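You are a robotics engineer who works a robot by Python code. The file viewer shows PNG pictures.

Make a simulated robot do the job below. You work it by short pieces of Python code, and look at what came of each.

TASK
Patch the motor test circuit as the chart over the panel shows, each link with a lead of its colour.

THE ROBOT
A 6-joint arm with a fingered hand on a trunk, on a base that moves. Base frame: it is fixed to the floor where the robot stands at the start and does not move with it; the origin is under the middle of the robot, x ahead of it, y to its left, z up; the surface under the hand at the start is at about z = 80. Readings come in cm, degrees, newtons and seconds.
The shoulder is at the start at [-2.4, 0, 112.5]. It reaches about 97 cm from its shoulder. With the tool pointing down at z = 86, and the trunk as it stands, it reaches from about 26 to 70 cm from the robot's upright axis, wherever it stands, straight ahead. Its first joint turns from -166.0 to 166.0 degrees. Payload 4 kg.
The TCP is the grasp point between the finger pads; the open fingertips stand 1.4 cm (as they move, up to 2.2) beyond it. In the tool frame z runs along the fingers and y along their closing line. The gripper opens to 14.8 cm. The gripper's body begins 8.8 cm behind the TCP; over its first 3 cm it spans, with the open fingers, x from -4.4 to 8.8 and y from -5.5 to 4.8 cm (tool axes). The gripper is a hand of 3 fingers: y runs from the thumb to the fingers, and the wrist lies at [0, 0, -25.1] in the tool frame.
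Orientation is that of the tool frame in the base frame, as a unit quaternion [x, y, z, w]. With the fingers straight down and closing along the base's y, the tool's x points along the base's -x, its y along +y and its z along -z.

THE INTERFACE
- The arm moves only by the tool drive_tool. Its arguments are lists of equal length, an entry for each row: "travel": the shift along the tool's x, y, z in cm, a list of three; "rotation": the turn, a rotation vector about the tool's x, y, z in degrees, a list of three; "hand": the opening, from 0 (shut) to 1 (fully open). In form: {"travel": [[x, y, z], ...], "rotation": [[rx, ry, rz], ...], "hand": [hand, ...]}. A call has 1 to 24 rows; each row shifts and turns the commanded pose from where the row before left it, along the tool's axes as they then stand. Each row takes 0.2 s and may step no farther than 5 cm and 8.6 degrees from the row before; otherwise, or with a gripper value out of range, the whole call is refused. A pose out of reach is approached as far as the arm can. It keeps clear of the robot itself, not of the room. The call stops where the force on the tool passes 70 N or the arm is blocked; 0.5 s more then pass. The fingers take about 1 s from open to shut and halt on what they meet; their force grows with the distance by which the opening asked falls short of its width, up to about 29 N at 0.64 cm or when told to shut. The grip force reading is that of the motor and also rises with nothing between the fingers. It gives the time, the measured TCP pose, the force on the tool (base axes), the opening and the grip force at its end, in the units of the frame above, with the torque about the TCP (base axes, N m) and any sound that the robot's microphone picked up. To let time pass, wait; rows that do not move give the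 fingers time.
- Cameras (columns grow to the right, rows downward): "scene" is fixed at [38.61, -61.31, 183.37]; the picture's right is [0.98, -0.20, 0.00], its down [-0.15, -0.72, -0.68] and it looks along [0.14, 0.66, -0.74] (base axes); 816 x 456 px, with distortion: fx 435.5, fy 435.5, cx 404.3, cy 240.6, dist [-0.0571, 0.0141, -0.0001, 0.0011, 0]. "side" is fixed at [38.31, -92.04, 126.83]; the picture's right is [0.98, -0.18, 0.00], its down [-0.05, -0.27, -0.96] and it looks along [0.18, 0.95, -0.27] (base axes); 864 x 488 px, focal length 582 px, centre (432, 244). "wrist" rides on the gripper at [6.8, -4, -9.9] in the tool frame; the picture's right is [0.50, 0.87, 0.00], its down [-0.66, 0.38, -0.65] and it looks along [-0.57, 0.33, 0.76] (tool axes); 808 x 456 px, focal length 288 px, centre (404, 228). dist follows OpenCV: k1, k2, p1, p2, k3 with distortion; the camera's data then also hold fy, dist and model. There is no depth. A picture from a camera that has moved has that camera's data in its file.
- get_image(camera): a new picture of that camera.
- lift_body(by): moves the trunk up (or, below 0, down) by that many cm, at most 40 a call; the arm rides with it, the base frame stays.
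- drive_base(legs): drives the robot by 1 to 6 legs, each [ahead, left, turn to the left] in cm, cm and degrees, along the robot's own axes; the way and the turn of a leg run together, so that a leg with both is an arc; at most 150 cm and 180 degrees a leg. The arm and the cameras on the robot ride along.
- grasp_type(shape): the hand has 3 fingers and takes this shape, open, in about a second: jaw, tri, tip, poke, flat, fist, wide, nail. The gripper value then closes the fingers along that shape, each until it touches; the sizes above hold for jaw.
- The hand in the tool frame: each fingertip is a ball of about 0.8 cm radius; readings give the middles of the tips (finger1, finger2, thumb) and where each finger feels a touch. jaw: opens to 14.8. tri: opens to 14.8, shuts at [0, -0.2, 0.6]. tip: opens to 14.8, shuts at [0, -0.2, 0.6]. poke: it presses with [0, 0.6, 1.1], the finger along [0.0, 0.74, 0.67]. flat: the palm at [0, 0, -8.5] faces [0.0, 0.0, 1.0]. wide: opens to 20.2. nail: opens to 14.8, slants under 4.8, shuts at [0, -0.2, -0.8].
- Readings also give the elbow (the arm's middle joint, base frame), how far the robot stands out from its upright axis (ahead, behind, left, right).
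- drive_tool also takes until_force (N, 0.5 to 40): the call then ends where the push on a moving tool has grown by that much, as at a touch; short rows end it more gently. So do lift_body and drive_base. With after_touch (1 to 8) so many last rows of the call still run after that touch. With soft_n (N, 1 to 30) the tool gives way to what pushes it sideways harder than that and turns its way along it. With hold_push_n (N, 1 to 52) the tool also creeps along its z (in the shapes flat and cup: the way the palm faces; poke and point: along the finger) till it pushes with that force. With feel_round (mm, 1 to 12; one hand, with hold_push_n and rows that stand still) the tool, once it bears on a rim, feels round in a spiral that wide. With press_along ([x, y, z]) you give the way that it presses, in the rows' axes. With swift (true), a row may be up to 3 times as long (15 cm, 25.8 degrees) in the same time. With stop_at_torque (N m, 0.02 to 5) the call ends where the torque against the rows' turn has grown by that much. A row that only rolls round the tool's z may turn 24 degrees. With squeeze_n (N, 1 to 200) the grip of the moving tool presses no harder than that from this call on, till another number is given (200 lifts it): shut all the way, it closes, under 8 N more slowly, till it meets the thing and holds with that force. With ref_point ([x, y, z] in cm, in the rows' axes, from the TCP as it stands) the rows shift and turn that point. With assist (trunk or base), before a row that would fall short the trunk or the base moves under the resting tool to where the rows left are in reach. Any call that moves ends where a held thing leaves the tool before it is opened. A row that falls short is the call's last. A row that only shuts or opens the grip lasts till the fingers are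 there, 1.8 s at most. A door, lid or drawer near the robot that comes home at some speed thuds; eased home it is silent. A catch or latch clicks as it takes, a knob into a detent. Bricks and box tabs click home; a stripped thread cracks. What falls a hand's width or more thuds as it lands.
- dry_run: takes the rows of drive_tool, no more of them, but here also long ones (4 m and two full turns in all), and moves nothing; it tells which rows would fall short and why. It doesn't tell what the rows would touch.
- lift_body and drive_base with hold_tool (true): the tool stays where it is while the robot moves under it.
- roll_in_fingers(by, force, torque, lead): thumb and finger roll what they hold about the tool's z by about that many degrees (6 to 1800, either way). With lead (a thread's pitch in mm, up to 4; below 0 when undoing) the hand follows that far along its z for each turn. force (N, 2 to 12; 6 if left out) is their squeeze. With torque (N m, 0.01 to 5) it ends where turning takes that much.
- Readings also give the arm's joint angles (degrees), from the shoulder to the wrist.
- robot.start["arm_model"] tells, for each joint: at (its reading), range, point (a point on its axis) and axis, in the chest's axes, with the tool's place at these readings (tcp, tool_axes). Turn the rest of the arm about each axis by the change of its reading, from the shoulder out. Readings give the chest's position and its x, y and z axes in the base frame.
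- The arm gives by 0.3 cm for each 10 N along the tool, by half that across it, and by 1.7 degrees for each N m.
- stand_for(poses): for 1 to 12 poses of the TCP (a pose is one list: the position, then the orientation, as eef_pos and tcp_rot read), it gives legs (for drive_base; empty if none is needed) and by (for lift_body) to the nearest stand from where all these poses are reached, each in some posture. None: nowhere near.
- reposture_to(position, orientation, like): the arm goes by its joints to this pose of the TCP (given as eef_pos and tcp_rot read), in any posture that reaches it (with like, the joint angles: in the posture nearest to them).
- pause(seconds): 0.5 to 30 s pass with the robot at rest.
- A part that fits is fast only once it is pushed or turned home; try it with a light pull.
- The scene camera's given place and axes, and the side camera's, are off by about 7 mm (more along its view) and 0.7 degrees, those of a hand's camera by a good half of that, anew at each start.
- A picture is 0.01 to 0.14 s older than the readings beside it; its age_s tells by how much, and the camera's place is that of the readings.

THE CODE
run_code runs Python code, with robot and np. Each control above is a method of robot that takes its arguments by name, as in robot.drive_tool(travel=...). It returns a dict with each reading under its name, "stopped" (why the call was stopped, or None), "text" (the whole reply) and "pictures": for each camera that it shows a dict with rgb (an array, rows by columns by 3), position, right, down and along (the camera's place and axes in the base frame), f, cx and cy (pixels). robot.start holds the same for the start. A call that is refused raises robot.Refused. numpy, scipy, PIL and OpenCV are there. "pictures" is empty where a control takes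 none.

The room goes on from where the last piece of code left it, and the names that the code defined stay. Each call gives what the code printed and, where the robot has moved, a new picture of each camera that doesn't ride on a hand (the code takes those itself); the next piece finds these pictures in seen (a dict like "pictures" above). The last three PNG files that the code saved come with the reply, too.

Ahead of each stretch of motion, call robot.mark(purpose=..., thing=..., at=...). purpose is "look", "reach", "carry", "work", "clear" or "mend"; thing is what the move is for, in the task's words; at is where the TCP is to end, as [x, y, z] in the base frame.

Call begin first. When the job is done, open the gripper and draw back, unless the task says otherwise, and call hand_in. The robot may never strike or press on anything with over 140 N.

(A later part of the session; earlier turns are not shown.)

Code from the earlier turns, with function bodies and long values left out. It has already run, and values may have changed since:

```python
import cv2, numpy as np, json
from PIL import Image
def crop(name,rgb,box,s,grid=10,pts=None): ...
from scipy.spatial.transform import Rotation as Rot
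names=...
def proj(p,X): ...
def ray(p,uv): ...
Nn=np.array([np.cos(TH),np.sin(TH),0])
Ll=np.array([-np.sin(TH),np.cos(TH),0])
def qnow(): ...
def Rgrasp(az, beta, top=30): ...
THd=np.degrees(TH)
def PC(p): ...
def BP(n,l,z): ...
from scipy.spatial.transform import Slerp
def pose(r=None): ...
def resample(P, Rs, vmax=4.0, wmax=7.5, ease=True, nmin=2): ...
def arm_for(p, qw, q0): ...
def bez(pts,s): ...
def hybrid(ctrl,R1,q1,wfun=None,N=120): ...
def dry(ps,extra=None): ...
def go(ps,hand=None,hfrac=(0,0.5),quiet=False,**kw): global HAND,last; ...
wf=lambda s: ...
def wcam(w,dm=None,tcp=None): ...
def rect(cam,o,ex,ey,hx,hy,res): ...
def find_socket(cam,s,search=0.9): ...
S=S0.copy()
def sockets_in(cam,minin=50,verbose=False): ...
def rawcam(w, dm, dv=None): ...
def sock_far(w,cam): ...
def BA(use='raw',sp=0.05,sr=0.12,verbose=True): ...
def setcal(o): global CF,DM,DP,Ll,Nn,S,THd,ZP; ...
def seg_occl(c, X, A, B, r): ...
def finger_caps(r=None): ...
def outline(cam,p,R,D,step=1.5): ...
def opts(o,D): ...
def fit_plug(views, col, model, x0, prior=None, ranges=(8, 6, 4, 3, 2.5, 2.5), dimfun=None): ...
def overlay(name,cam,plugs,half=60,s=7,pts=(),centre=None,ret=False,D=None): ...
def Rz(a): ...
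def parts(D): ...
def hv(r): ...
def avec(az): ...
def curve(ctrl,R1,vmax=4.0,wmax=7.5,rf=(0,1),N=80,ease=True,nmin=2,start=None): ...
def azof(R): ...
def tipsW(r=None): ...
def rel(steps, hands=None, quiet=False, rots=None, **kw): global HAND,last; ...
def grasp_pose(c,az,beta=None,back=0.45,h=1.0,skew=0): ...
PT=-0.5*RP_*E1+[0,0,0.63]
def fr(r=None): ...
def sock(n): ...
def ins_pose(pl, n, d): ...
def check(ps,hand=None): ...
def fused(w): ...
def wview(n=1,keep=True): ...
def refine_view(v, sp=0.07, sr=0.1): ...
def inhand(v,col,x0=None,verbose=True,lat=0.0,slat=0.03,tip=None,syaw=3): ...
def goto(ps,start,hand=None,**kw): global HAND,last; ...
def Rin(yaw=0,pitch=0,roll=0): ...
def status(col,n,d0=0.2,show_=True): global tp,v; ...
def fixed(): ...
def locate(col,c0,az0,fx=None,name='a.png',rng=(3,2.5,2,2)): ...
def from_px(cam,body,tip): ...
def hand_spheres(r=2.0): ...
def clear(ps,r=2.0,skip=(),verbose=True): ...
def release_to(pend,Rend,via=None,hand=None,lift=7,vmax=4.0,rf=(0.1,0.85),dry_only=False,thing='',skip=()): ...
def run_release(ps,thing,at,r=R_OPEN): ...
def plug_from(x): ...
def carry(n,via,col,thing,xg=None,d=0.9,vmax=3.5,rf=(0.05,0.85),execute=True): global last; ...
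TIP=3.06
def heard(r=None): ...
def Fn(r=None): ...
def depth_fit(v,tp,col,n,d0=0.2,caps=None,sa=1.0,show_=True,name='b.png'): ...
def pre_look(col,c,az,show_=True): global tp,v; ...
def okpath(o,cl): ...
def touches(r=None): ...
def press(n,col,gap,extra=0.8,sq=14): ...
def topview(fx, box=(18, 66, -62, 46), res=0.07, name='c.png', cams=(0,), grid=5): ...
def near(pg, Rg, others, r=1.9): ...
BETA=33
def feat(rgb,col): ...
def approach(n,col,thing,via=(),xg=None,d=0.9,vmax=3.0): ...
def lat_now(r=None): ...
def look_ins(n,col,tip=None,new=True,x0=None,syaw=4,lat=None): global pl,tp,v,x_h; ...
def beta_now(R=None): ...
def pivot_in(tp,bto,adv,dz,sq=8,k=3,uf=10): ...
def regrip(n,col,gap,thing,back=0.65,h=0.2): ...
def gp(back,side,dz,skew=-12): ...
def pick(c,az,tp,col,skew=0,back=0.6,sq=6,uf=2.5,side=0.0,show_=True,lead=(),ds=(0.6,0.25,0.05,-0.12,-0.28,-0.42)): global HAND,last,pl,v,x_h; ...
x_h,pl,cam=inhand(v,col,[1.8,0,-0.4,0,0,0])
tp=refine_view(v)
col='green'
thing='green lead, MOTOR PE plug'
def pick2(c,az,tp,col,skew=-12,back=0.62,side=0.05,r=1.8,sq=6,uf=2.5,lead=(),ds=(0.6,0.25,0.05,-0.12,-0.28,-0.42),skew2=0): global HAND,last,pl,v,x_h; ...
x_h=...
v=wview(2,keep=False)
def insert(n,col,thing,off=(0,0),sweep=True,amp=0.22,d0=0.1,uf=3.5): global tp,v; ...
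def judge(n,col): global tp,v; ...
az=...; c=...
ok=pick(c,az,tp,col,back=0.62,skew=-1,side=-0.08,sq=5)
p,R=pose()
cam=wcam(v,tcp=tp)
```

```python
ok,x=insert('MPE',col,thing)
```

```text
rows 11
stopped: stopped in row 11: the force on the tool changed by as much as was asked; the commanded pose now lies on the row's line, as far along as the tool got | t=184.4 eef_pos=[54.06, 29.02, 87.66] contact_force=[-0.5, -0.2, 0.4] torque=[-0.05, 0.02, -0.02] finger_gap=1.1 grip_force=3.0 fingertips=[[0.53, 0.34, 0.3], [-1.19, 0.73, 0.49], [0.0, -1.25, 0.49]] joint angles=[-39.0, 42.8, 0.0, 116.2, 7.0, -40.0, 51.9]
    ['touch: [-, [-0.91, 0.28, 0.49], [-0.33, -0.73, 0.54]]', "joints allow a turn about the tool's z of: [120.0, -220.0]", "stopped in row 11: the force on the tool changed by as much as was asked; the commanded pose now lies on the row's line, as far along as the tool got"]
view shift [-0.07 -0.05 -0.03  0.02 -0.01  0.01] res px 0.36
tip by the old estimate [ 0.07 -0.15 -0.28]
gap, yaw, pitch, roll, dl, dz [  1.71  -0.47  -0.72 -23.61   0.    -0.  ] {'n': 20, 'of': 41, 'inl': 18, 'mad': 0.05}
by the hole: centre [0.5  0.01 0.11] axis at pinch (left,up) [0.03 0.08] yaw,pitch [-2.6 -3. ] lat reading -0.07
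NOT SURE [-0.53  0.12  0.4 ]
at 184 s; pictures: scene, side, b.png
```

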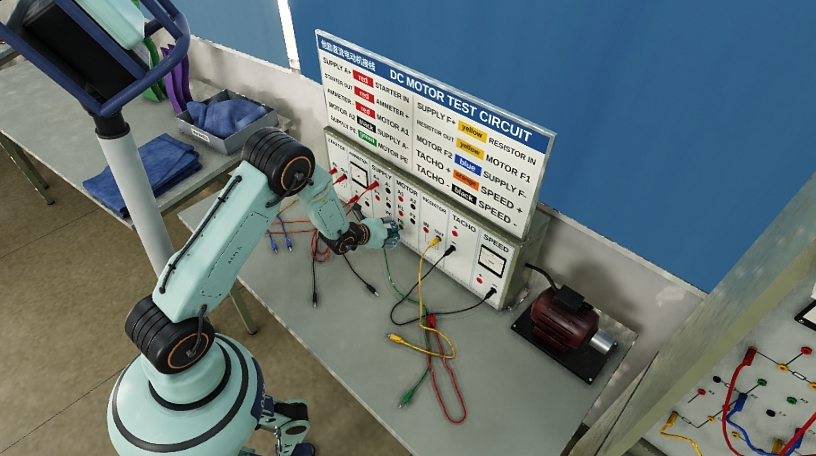

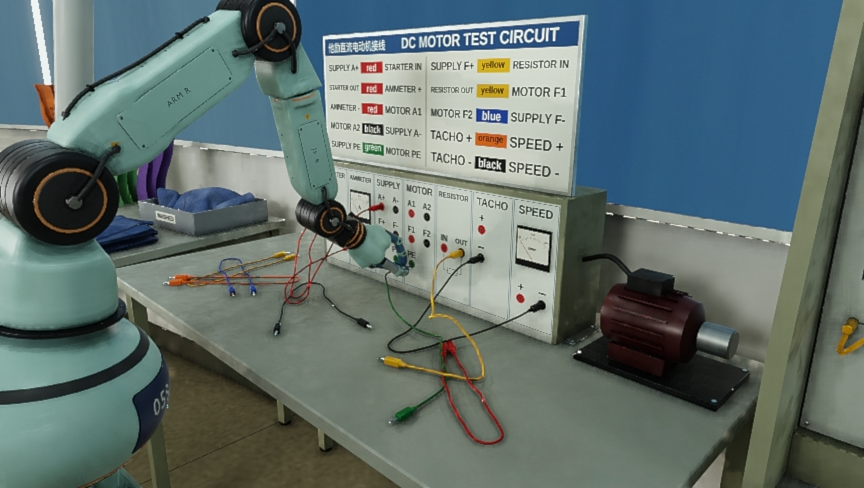

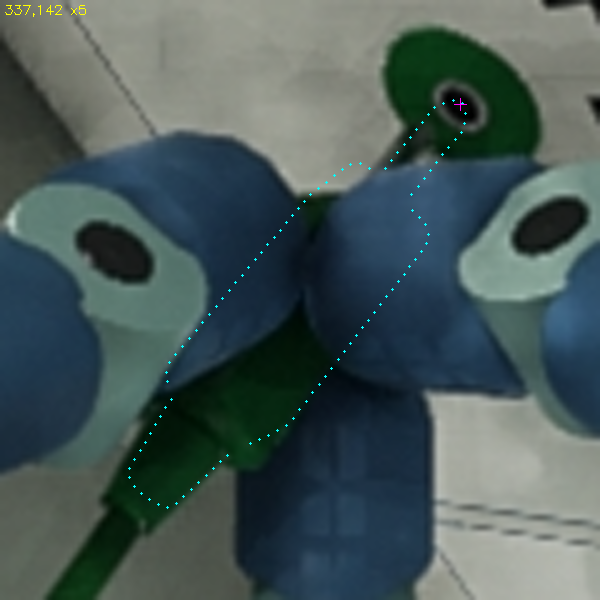

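```python
x_prev=x_h.copy()
look_ins('MPE',col,new=True,x0=x_h)
```

```text
['SPE', 'A2', 'F1', 'F2', 'MPE', 'T+']
view shift [-0.07 -0.05 -0.03  0.03 -0.01  0.01] res px 0.36
lat -0.07 in hand [ 0.17 -0.1  -0.23 -7.23  5.99  1.73] axis height at pinch -0.21 {'n': 26, 'of': 31, 'inl': 25, 'mad': 0.11}
tip - socket (n,l,z) [-0.43 -0.36 -0.81] axis [ 0.99 -0.09 -0.14] tip px [417.15 174.07]
at 184 s; pictures: b.png
```

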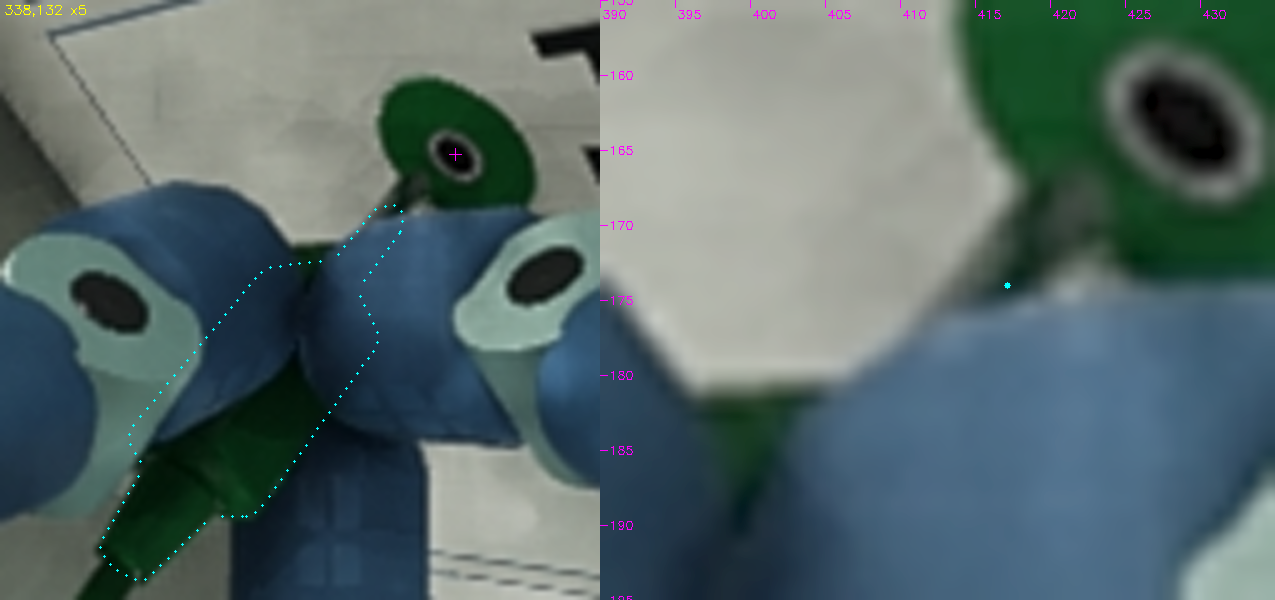

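```python
cam=wcam(v,tcp=tp); rr=ray(cam,(422.8,166.6)); rr=np.ravel(rr)[-3:]
for dd in (0.0,0.1,0.2):
    T=cam['position']+rr*((sock('MPE')-cam['position'])@Nn-dd)/(rr@Nn); G=Rgrasp(0,BETA).T
    print(dd,PC(T-sock('MPE')),'tip in hand',G.T@(tp[1].T@(T-tp[0])-PT))
look_ins('MPE',col,tip=(422.8,166.6),new=False,x0=np.array([0.45,-0.1,-0.15,-2,1,0]))
print('tip in hand',G.T@(pl[0]+TIP*pl[1][:,0]-PT)); pp=plug_from(x_prev); print('before',G.T@(pp[0]+TIP*pp[1][:,0]-PT))
```

```text
0.0 [-0.   -0.19 -0.56] tip in hand [ 3.62 -0.33 -0.29]
0.1 [-0.1  -0.13 -0.46] tip in hand [ 3.52 -0.26 -0.19]
0.2 [-0.2  -0.06 -0.35] tip in hand [ 3.42 -0.18 -0.09]
lat -0.07 in hand [ 0.3  -0.09 -0.21 -1.37 -2.83  2.58] axis height at pinch -0.22 {'n': 24, 'of': 29, 'inl': 23, 'mad': 0.12}
tip - socket (n,l,z) [-0.27 -0.04 -0.32] axis [1.   0.01 0.01] tip px [422.81 166.69]
tip in hand [ 3.35 -0.16 -0.06]
before [ 3.68 -0.28 -0.01]
at 184 s; pictures: b.png
```

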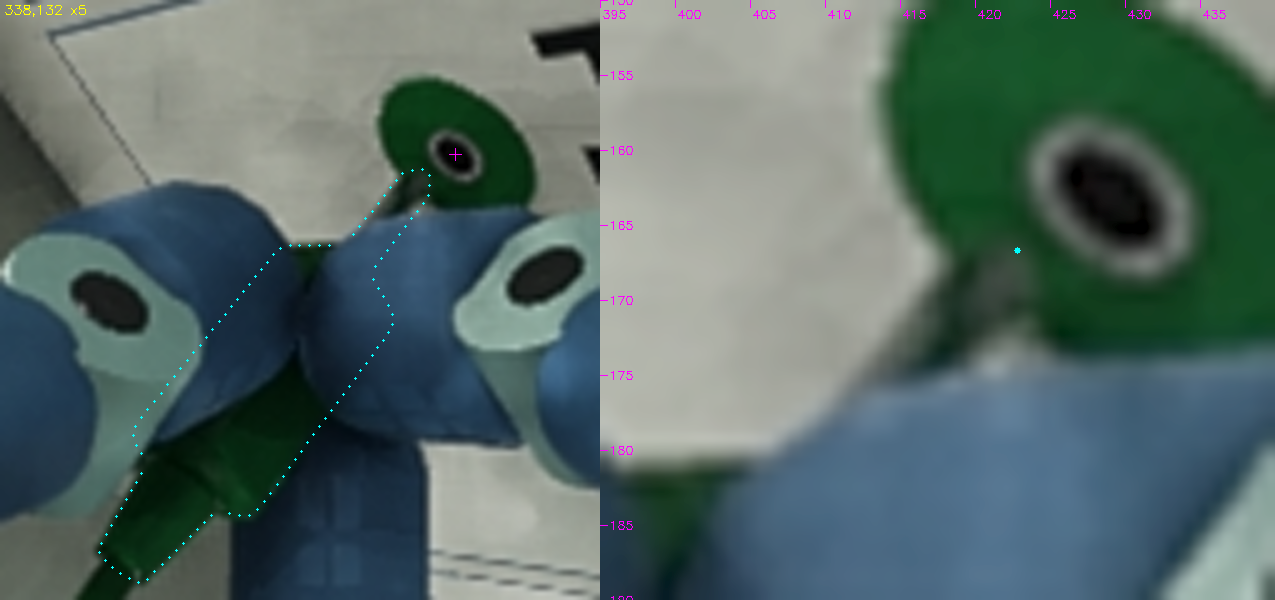

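```python
x_h=x_h+np.array([0.13,-0.04,-0.06,-1.0,0.9,0]); pl=plug_from(x_h); print(G.T@(pl[0]+TIP*pl[1][:,0]-PT))
def tipnow(): return PC(tp[0]+tp[1]@(pl[0]+TIP*pl[1][:,0])-sock(n_))
n_='MPE'; t0=tipnow(); print(t0)
robot.mark(purpose='mend',thing=thing,at=(tp[0]+BP(1.6,-t0[1],-t0[2])).tolist())
rel([BP(-0.2,-t0[1]*0.3,-t0[2]*0.3),BP(-0.02,-t0[1]*0.7,-t0[2]*0.7)])
def relook(n,show_=True):
    global v,tp
    v=wview(2,keep=False); v['sock']=sockets_in(wcam(v),minin=42); tp=refine_view(v); cam=wcam(v,tcp=tp)
    T=tp[0]+tp[1]@(pl[0]+(TIP+0.03)*pl[1][:,0]); u=proj(cam,T)[0]
    print('tip by the old estimate',PC(tp[0]+tp[1]@(pl[0]+TIP*pl[1][:,0])-sock(n)),'px',u,'hole px',proj(cam,sock(n))[0],'target seen',names.index(n) in v['sock'])
    x0,y0=int(u[0]//5*5-25),int(u[1]//5*5-20); b=cv2.resize(v['rgb'][y0:y0+40,x0:x0+50],None,fx=15,fy=15,interpolation=cv2.INTER_CUBIC)
    b=np.clip(255*(b/255.)**0.7,0,255).astype(np.uint8)
    for k in range(0,50,5):
        cv2.line(b,(k*15,0),(k*15,7),(255,0,255),1); cv2.putText(b,str(x0+k),(k*15+2,18),0,0.4,(255,0,255),1)
        cv2.line(b,(0,k*15),(7,k*15),(255,0,255),1); cv2.putText(b,str(y0+k),(9,k*15+4),0,0.4,(255,0,255),1)
    cv2.circle(b,(int((u[0]-x0)*15),int((u[1]-y0)*15)),3,(0,255,255),-1); h=proj(cam,sock(n))[0]
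    cv2.drawMarker(b,(int((h[0]-x0)*15),int((h[1]-y0)*15)),(255,0,255),cv2.MARKER_CROSS,12,1)
    Image.fromarray(b).save('b.png')
relook('MPE')
```

```text
[ 3.48 -0.26 -0.16]
[-0.14 -0.13 -0.43]
stopped: None | t=185.1 eef_pos=[53.79, 28.95, 88.01] contact_force=[-0.8, 0.3, -0.2] torque=[-0.04, 0.0, -0.01] finger_gap=0.92 grip_force=2.5 fingertips=[[0.61, 0.25, 0.43], [-1.18, 0.82, 0.61], [0.0, -1.25, 0.49]] joint angles=[-39.2, 42.1, 0.0, 116.8, 7.3, -40.0, 51.7]
    ['touch: [-, [-0.84, 0.29, 0.6], [-0.26, -0.73, 0.64]]', "joints allow a turn about the tool's z of: [120.0, -220.0]"]
view shift [-0.08 -0.03  0.05 -0.01  0.    0.03] res px 0.33
tip by the old estimate [-0.39 -0.   -0.03] px [423.13 166.67] hole px [426.78 162.46] target seen True
at 185 s; pictures: scene, side, b.png
```

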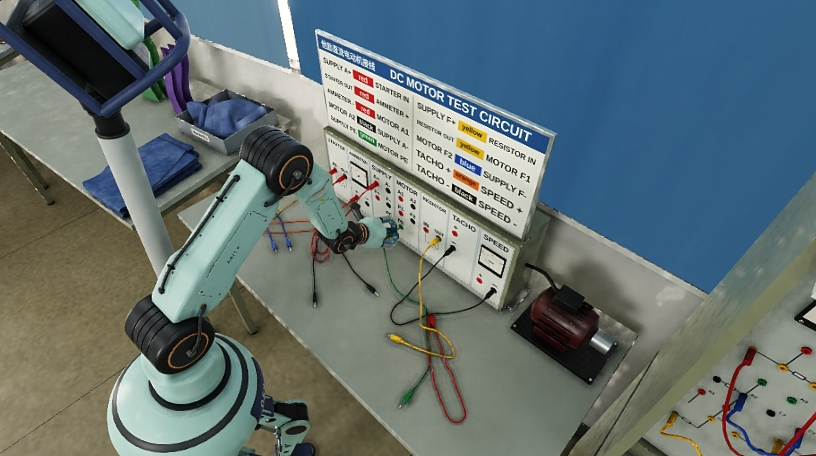

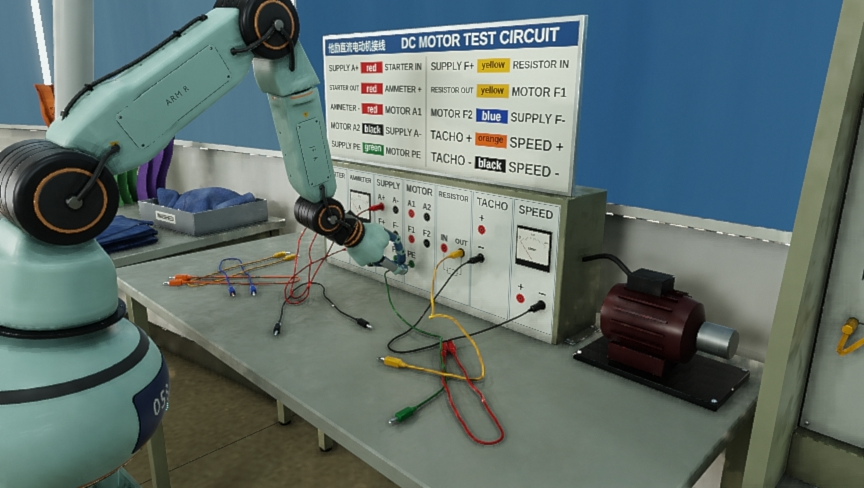

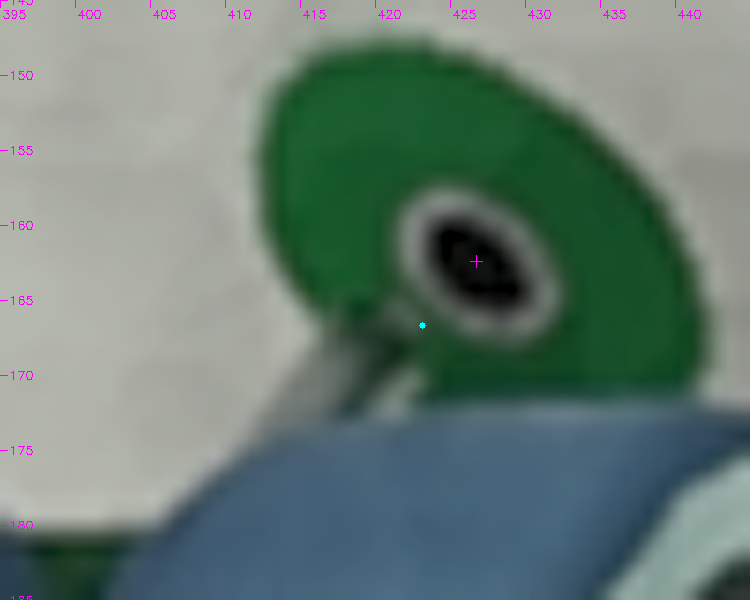

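```python
def settip(px):
    global pl
    cam0=wcam(v,tcp=(np.zeros(3),np.eye(3))); T=pl[0]+(TIP+0.03)*pl[1][:,0]; r_=np.ravel(ray(cam0,px))[-3:]; r_=r_/np.linalg.norm(r_)
    T2=cam0['position']+r_*np.linalg.norm(T-cam0['position']); pl=(pl[0]+T2-T,pl[1]); print('tip shift',PC(tp[1]@(T2-T)))
settip((422.1,165.1)); t0=tipnow(); print(t0)
robot.mark(purpose='work',thing=thing,at=(tp[0]+BP(1.6-t0[0],-t0[1],-t0[2])).tolist())
rel([BP(0.05,-t0[1],-t0[2])]+[0.15*Nn]*6,until_force=3.5)
ok,x=judge('MPE',col)
```

```text
tip shift [ 0.02  0.09 -0.04]
[-0.36  0.09 -0.07]
stopped: None | t=186.9 eef_pos=[54.55, 29.23, 88.13] contact_force=[-0.8, 0.2, 0.0] torque=[-0.05, 0.0, 0.03] finger_gap=0.92 grip_force=2.5 fingertips=[[0.61, 0.25, 0.43], [-1.18, 0.82, 0.61], [0.0, -1.25, 0.49]] joint angles=[-39.0, 42.4, 0.0, 115.2, 7.2, -38.6, 51.6]
    ['touch: [-, [-0.91, 0.34, 0.65], [-0.31, -0.68, 0.48]]', "joints allow a turn about the tool's z of: [120.0, -220.0]"]
view shift [-0.02  0.03  0.05 -0.03  0.02  0.08] res px 0.18
tip by the old estimate [ 0.49 -0.04  0.06]
gap, yaw, pitch, roll, dl, dz [ 1.31  2.81  2.18  6.01 -0.01  0.  ] {'n': 29, 'of': 32, 'inl': 29, 'mad': 0.19}
by the hole: centre [ 0.32 -0.14 -0.28] axis at pinch (left,up) [-0.15 -0.28] yaw,pitch [ 0.7 -0.1] lat reading -0.11
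entered [-0.55  0.62  0.  ]
at 187 s; pictures: scene, side, b.png
```

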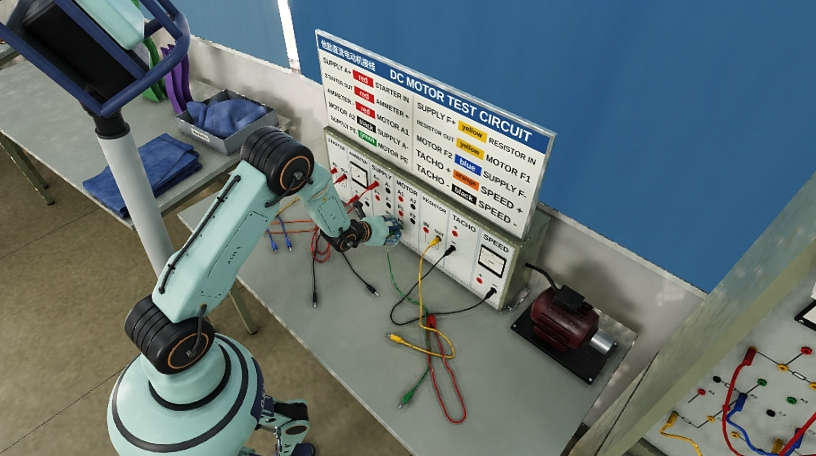

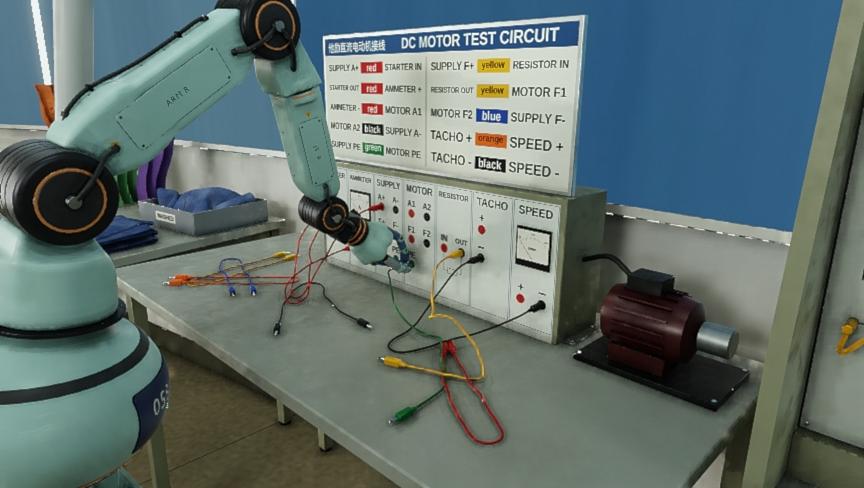

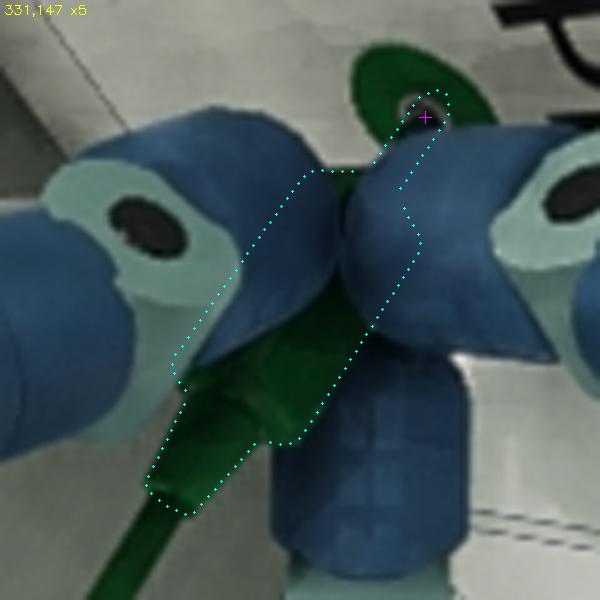

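```python
press('MPE',col,x[0],extra=0.75)
```

```text
stopped: None | t=188.8 eef_pos=[55.72, 30.28, 88.21] contact_force=[-11.5, -6.4, 2.6] torque=[-0.02, 0.04, 0.01] finger_gap=0.85 grip_force=12.3 fingertips=[[0.19, 0.11, 0.23], [-1.1, 0.66, 0.45], [0.04, -1.12, 0.54]] joint angles=[-38.9, 43.4, 0.0, 111.9, 7.5, -36.1, 51.2]
    ['touch: [[-0.1, -0.1, 0.97], [-0.89, 0.26, 0.51], [-0.22, -0.8, 0.51]]', "joints allow a turn about the tool's z of: [120.0, -220.0]", 'heard: snap']
push [-13.1    1.25   2.6 ] snap True
pull [3.83 0.23 0.18] [] None
view shift [-0.05 -0.    0.01  0.01  0.01 -0.  ] res px 0.09
TCP-socket [-1.82  0.04  1.34] F(n,l,z) [4.39 0.38 0.  ] r [0.33 1.28 1.07]
gap, yaw, pitch, roll, dl, dz [ 0.14  1.28  0.68  1.35 -0.02  0.01] {'n': 23, 'of': 26, 'inl': 23, 'mad': 0.01}
HOLDS
at 190 s; pictures: scene, side, b.png
```

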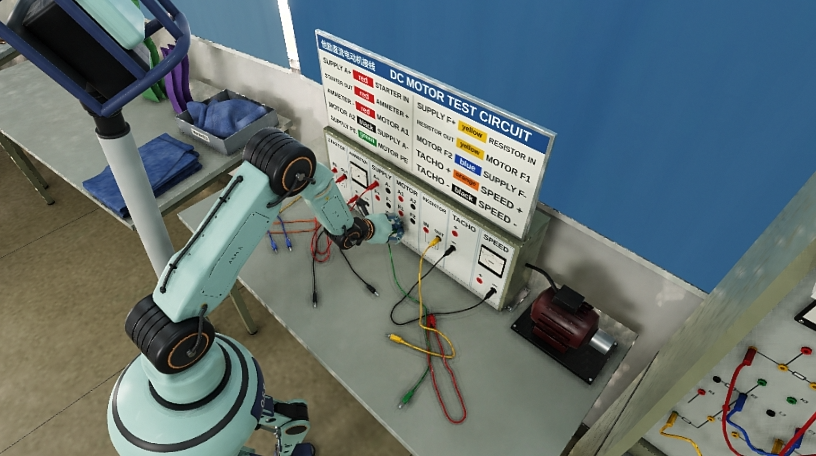

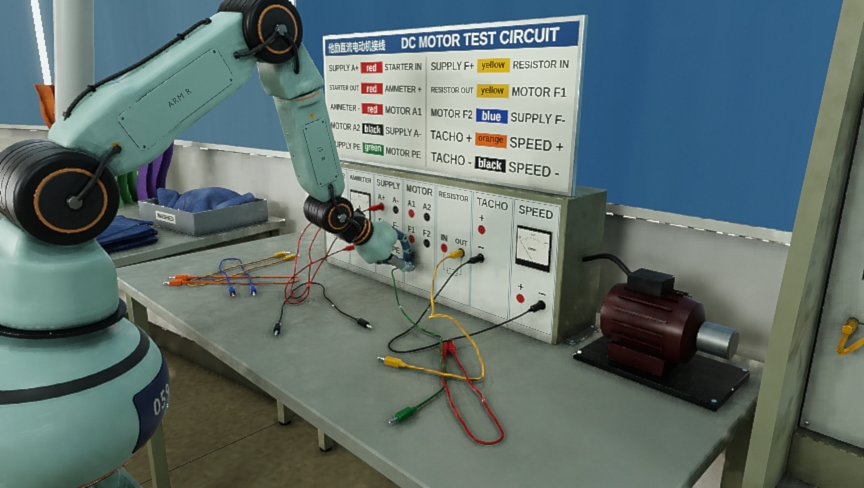

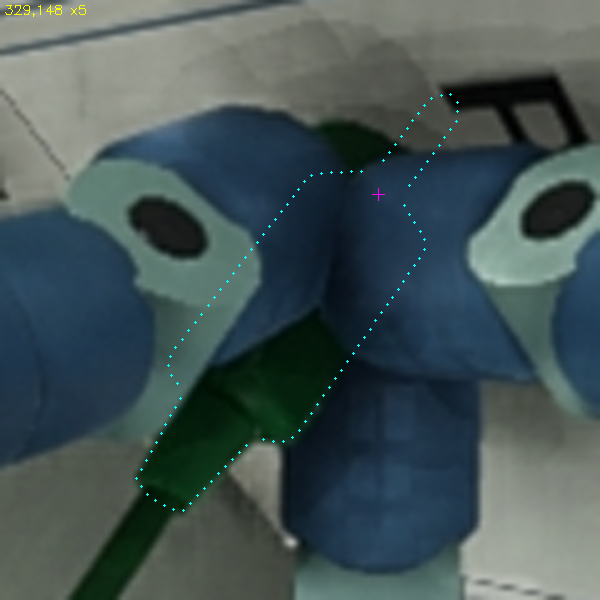

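```python
def run_release(ps,thing,at,r=2.0):
    robot.mark(purpose='reach',thing=thing,at=list(map(float,at)))
    return go(ps,[hv(1.55),hv(1.7)]+[hv(r)]*(len(ps)-2))
def slant(n):
    t=pl[0]+TIP*pl[1][:,0]; cam0=wcam(v,tcp=(np.zeros(3),np.eye(3)))['position']
    ray_=ins_pose(pl,n,0)[1]@(t-cam0); k=ray_@Nn; u=ray_-k*Nn; return k/np.linalg.norm(u),u/np.linalg.norm(u)
def align(n,thing,d=0.42,w=-0.3):
    global n_
    n_=n; k,u=slant(n); t=pl[0]+TIP*pl[1][:,0]; p1,R1=ins_pose(pl,n,d); p1=p1+w*u
    robot.mark(purpose='work',thing=thing,at=ins_pose(pl,n,-1.6)[0].tolist())
    ang=np.degrees(Rot.from_matrix(tp[1].T@R1).magnitude()); m=max(2,int(np.ceil(ang/4))); sl=Slerp([0,1],Rot.from_matrix([tp[1],R1]))
    T0,T1=tp[0]+tp[1]@t,p1+R1@t; ps=[]
    for i in range(1,m+1):
        Rm=sl(i/m).as_matrix(); ps.append((T0+(T1-T0)*i/m-Rm@t,Rm))
    goto(ps,tp); relook(n)
def enter(n,col,amp=0.08,d0=0.04,uf=3.5):
    k,u=slant(n); T=tp[0]+tp[1]@(pl[0]+TIP*pl[1][:,0]); s_=sock(n)
    W=[s_-(d0-k*s)*Nn+s*u for s in (-0.24,-0.12,-0.02,amp)]+[s_+0.2*Nn+amp*u,s_+0.38*Nn+0.5*amp*u,s_+0.56*Nn]
    rel(np.diff(np.vstack([T]+W),axis=0),until_force=uf)
    return judge(n,col)
fx=fixed(); topview(fx,box=(22,66,-62,4),res=0.06,cams=(0,))
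c,az=locate(col,*from_px('scene',(406,397),(398,405)),fx,name='a.png')
thing='green lead, SUPPLY PE plug'
pg,Rg=grasp_pose(c,az,back=0.65); pre=pg+[0,0,1.5]-0.3*avec(az)
ps,o,cl=release_to(pre,Rg,via=[BP(42,-14,100),BP(32,-36,98),pre+[0,0,8]-1.0*avec(az)],lift=6,rf=(0.1,0.92))
print(np.round(o[::2,:6]))
```

```text
plug at [ 47.94 -19.52  80.6 ] panel [ 28.42 -43.26  80.6 ] az -142.6 rel -177.1 {'n': 52, 'of': 53, 'inl': 48, 'mad': 0.21}
rows 29 end [ -5.  63.  71. 153. -91.  40.] max err 0.01 min margin 11.0 min|j6| 37.0 max step 13.0
clearance {'panel': 4.2, 'table': 1.5, 'plugs': 2.5} {'panel': (0, np.int64(0)), 'table': (25, np.int64(10)), 'plugs': (0, ('MPE', 20))}
[[-39.  43. 113.   7. -37.  51.]
 [-39.  39. 118.   7. -39.  52.]
 [-43.  34. 126.  25. -43.  47.]
 [-48.  32. 128.  48. -48.  41.]
 [-51.  30. 129.  67. -53.  38.]
 [-52.  29. 128.  83. -57.  36.]
 [-50.  29. 126.  95. -61.  35.]
 [-46.  30. 123. 105. -65.  35.]
 [-40.  32. 119. 113. -68.  35.]
 [-33.  35. 113. 121. -72.  35.]
 [-26.  39. 106. 128. -75.  35.]
 [-19.  44.  97. 135. -80.  35.]
 [-13.  50.  87. 143. -85.  36.]
 [ -7.  57.  76. 150. -91.  39.]
 [ -5.  63.  71. 153. -91.  40.]]
at 190 s; pictures: c.png, a.png
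```

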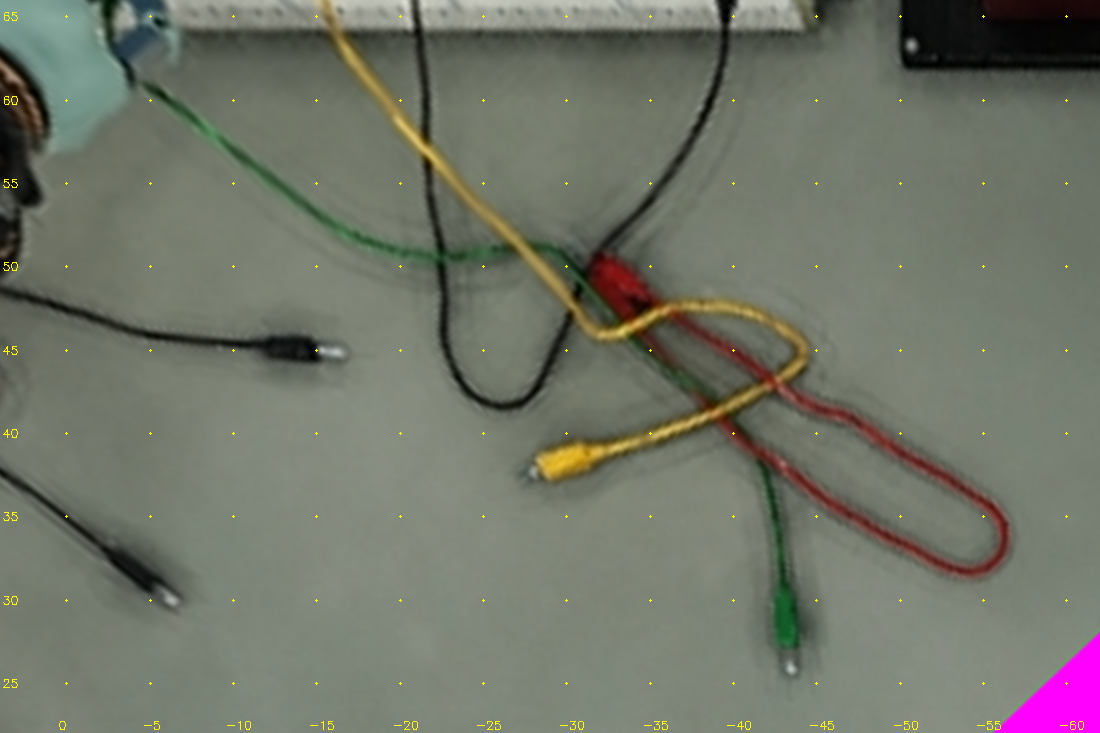

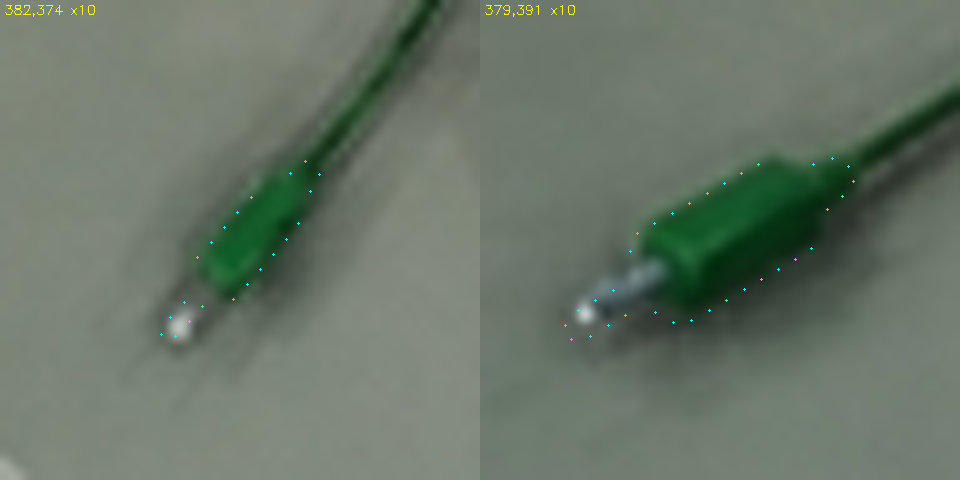

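```python
if okpath(o,cl):
    run_release(ps,thing,pg,r=2.0); c,az=pre_look(col,c,az)
```

```text
stopped: None | t=197.5 eef_pos=[48.82, -18.71, 83.44] contact_force=[0.0, 0.3, 0.8] torque=[0.0, 0.03, 0.02] finger_gap=2.52 grip_force=0.1 fingertips=[[1.65, 0.93, 0.63], [-1.79, 1.03, 0.59], [-0.02, -2.07, 0.43]] joint angles=[-4.6, 63.2, 0.0, 69.9, 152.4, -92.0, 40.6]
    ["joints allow a turn about the tool's z of: [130.0, -210.0]"]
wrist fit [  48.    -19.44 -140.52] {'n': 58, 'of': 58, 'inl': 57, 'mad': 0.2} moved by [0.06 0.08] 2.1
at 197 s; pictures: scene, side, b.png
```

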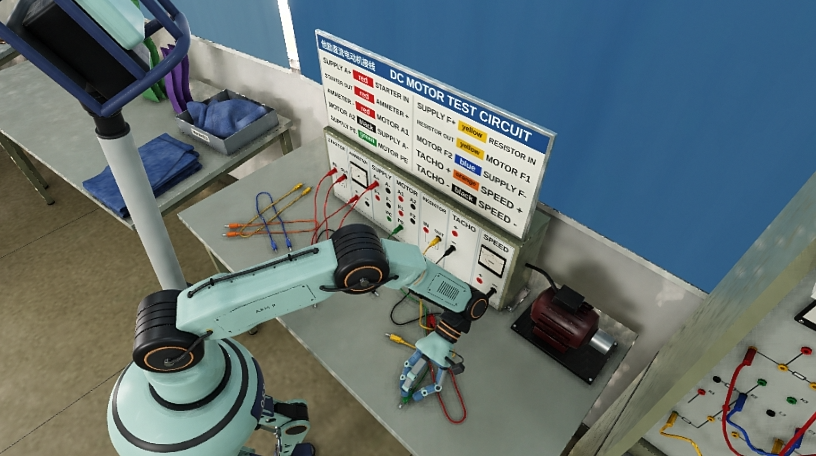

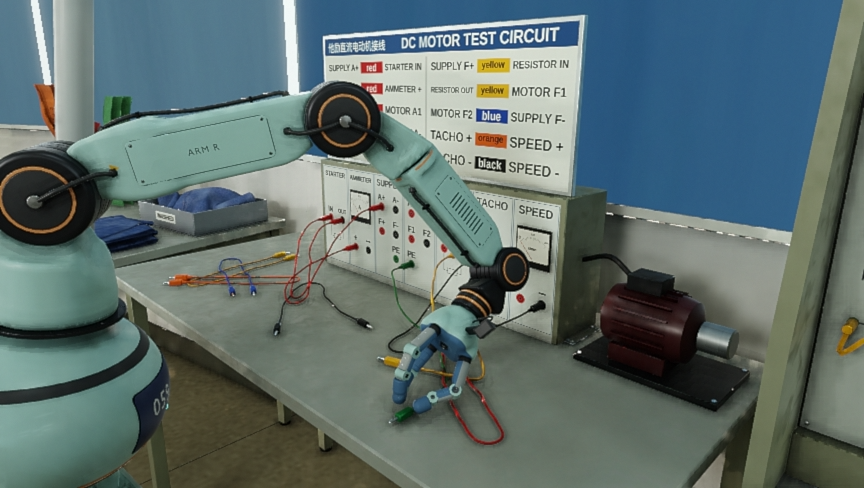

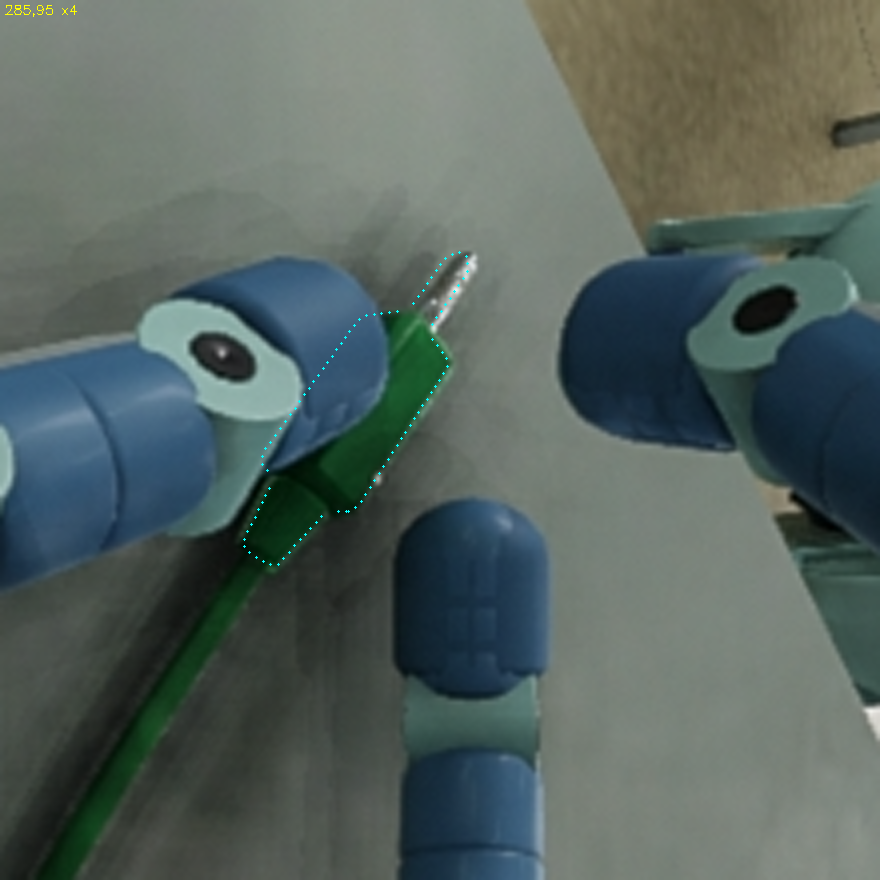

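```python
ok=pick(c,az,tp,col,back=0.68,skew=-1,side=-0.03,sq=5.5); print(ok)
if ok:
    p,R=pose(); plx=plug_from([0.68,0,-0.2,1,-6,0]); pi_,Ri=ins_pose(plx,'SPE',0.9)
    ps=[(p+[0,0,0.8],R)]; ps+=curve([p+[0,0,9],BP(30,-34,94),BP(35,-14,95),BP(45,1,93),pi_-6*Nn+[0,0,1.5],pi_],Ri,vmax=3,rf=(0.03,0.82),start=ps[0])
    o=check(ps); cl=clear(ps[1:],r=1.4)
    for i,(a,b) in enumerate(ps): print(i,PC(a).round(1),round((np.degrees(np.arctan2(b[1,2],b[0,2]))-THd+180)%360-180),o[i,:6].round())
```

```text
stopped: None | t=200.0 eef_pos=[48.58, -18.88, 82.0] contact_force=[0.8, 0.0, 0.1] torque=[0.02, -0.01, -0.04] finger_gap=1.34 grip_force=5.3 fingertips=[[0.64, 0.39, 0.21], [-0.86, 0.8, 0.54], [-0.04, -1.41, 0.5]] joint angles=[-4.8, 64.2, 0.0, 70.3, 152.0, -90.1, 40.5]
    ['mean force: [0.41, -0.41, -0.26]', 'touch: [-, [-0.72, 0.21, 0.52], [-0.23, -0.82, 0.51]]', "joints allow a turn about the tool's z of: [130.0, -210.0]", 'a touch in row 7; it went on from row 8']
TCP over plan 0.02 tips z [82.51 81.41 81.11] r [0.75 1.17 1.41] [None, [-0.72, 0.21, 0.52], [-0.23, -0.82, 0.51]]
in hand [ 0.9   0.   -0.23  4.75 -6.64 -9.33] {'n': 31, 'of': 35, 'inl': 31, 'mad': 0.12}
True
rows 29 end [-47.  42. 115.  25. -35.  44.] max err 0.01 min margin 12.0 min|j6| 35.0 max step 12.0
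clearance {'panel': 2.4, 'table': 2.6, 'plugs': 2.1} {'panel': (27, np.int64(0)), 'table': (0, np.int64(10)), 'plugs': (27, ('MPE', 12))}
0 [ 29.3 -43.1  82.8] -176 [ -5.  63.  72. 152. -90.  41.]
1 [ 29.3 -42.9  84.3] -175 [ -5.  61.  74. 151. -90.  40.]
2 [ 29.4 -42.5  85.8] -168 [ -8.  57.  80. 148. -87.  38.]
3 [ 29.5 -41.7  87. ] -161 [-10.  53.  86. 144. -84.  37.]
4 [ 29.7 -40.6  88.1] -154 [-13.  50.  91. 140. -81.  37.]
5 [ 29.9 -39.3  89.1] -147 [-16.  47.  97. 136. -78.  37.]
6 [ 30.2 -37.7  89.9] -140 [-20.  44. 103. 133. -75.  37.]
7 [ 30.6 -35.9  90.7] -132 [-24.  41. 108. 129. -73.  38.]
8 [ 31.2 -33.9  91.3] -125 [-28.  39. 112. 126. -71.  38.]
9 [ 31.8 -31.7  91.8] -118 [-32.  37. 116. 123. -69.  39.]
10 [ 32.5 -29.4  92.3] -111 [-36.  35. 120. 120. -67.  40.]
11 [ 33.3 -27.   92.6] -104 [-40.  34. 122. 117. -66.  40.]
12 [ 34.2 -24.6  92.9] -96 [-45.  33. 125. 114. -65.  41.]
13 [ 35.3 -22.1  93. ] -89 [-49.  32. 127. 111. -64.  41.]
14 [ 36.4 -19.6  93.1] -82 [-52.  32. 128. 107. -63.  41.]
15 [ 37.6 -17.2  93.1] -74 [-56.  32. 129. 103. -62.  41.]
16 [ 38.9 -14.9  93.1] -67 [-58.  32. 130.  99. -60.  40.]
17 [ 40.3 -12.6  92.9] -60 [-60.  32. 131.  94. -59.  40.]
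18 [ 41.7 -10.6  92.7] -52 [-61.  32. 132.  88. -57.  40.]
19 [43.2 -8.7 92.5] -45 [-62.  32. 132.  81. -55.  40.]
20 [44.8 -7.  92.2] -37 [-61.  32. 132.  73. -53.  41.]
21 [46.4 -5.6 91.8] -30 [-60.  32. 133.  65. -51.  41.]
22 [47.9 -4.4 91.5] -22 [-58.  32. 133.  55. -49.  42.]
23 [49.5 -3.4 91. ] -14 [-55.  33. 132.  45. -47.  44.]
24 [51.1 -2.6 90.6] -7 [-52.  33. 131.  33. -44.  46.]
25 [53.1 -1.9 90. ] -1 [-49.  35. 128.  24. -42.  47.]
26 [55.9 -1.5 89.2] -1 [-49.  38. 123.  25. -39.  46.]
27 [58.7 -1.5 88.4] -1 [-48.  40. 117.  25. -37.  44.]
28 [60.  -1.5 88.1] -1 [-47.  42. 115.  25. -35.  44.]
at 200 s; pictures: scene, side, a.png
```

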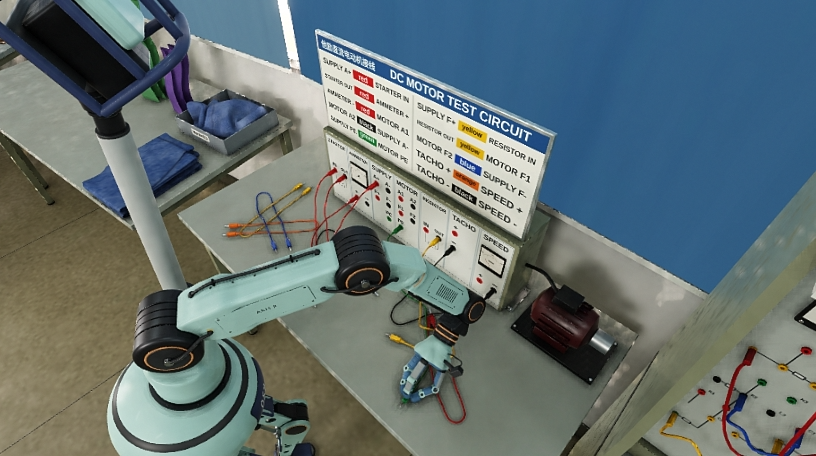

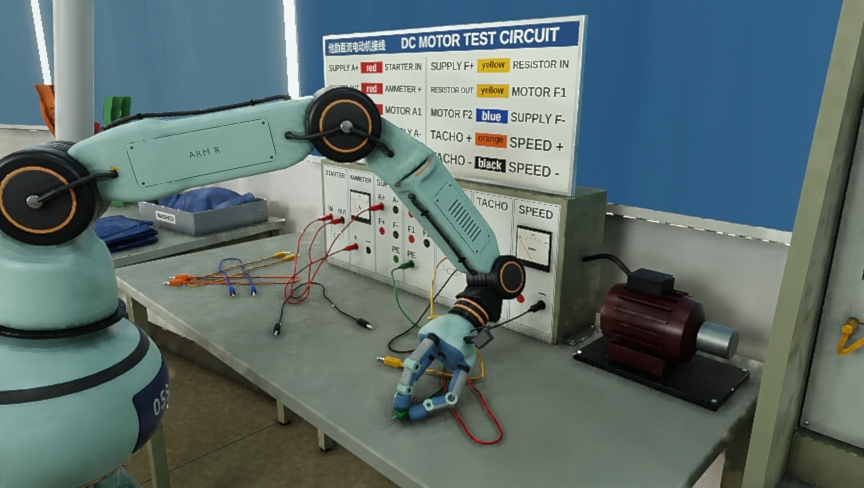

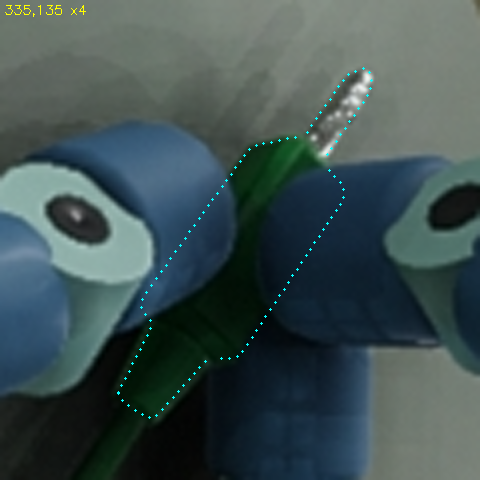

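```python
robot.mark(purpose='carry',thing=thing,at=pi_.tolist())
go(ps[:17]); print(fr())
fx=fixed(); topview(fx,box=(22,66,-62,4),res=0.06,cams=(0,)); crop('a.png',fx[1]['rgb'],(330,230,540,460),4)
```

```text
stopped: None | t=203.9 eef_pos=[40.47, 9.73, 93.2] contact_force=[0.0, -0.2, -0.1] torque=[-0.01, 0.02, 0.03] finger_gap=1.31 grip_force=5.5 fingertips=[[0.62, 0.31, 0.21], [-1.09, 0.67, 0.59], [-0.04, -1.41, 0.5]] joint angles=[-58.0, 31.4, 0.0, 130.4, 98.6, -60.4, 40.7]
    ['touch: [[0.09, 0.6, 1.11], [-0.82, 0.21, 0.67], [-0.35, -0.89, 0.58]]', "joints allow a turn about the tool's z of: [130.0, -210.0]"]
(array([0.69, 1.28, 1.41]), array([0.21, 0.59, 0.5 ]))
at 204 s; pictures: scene, side, c.png, a.png
```

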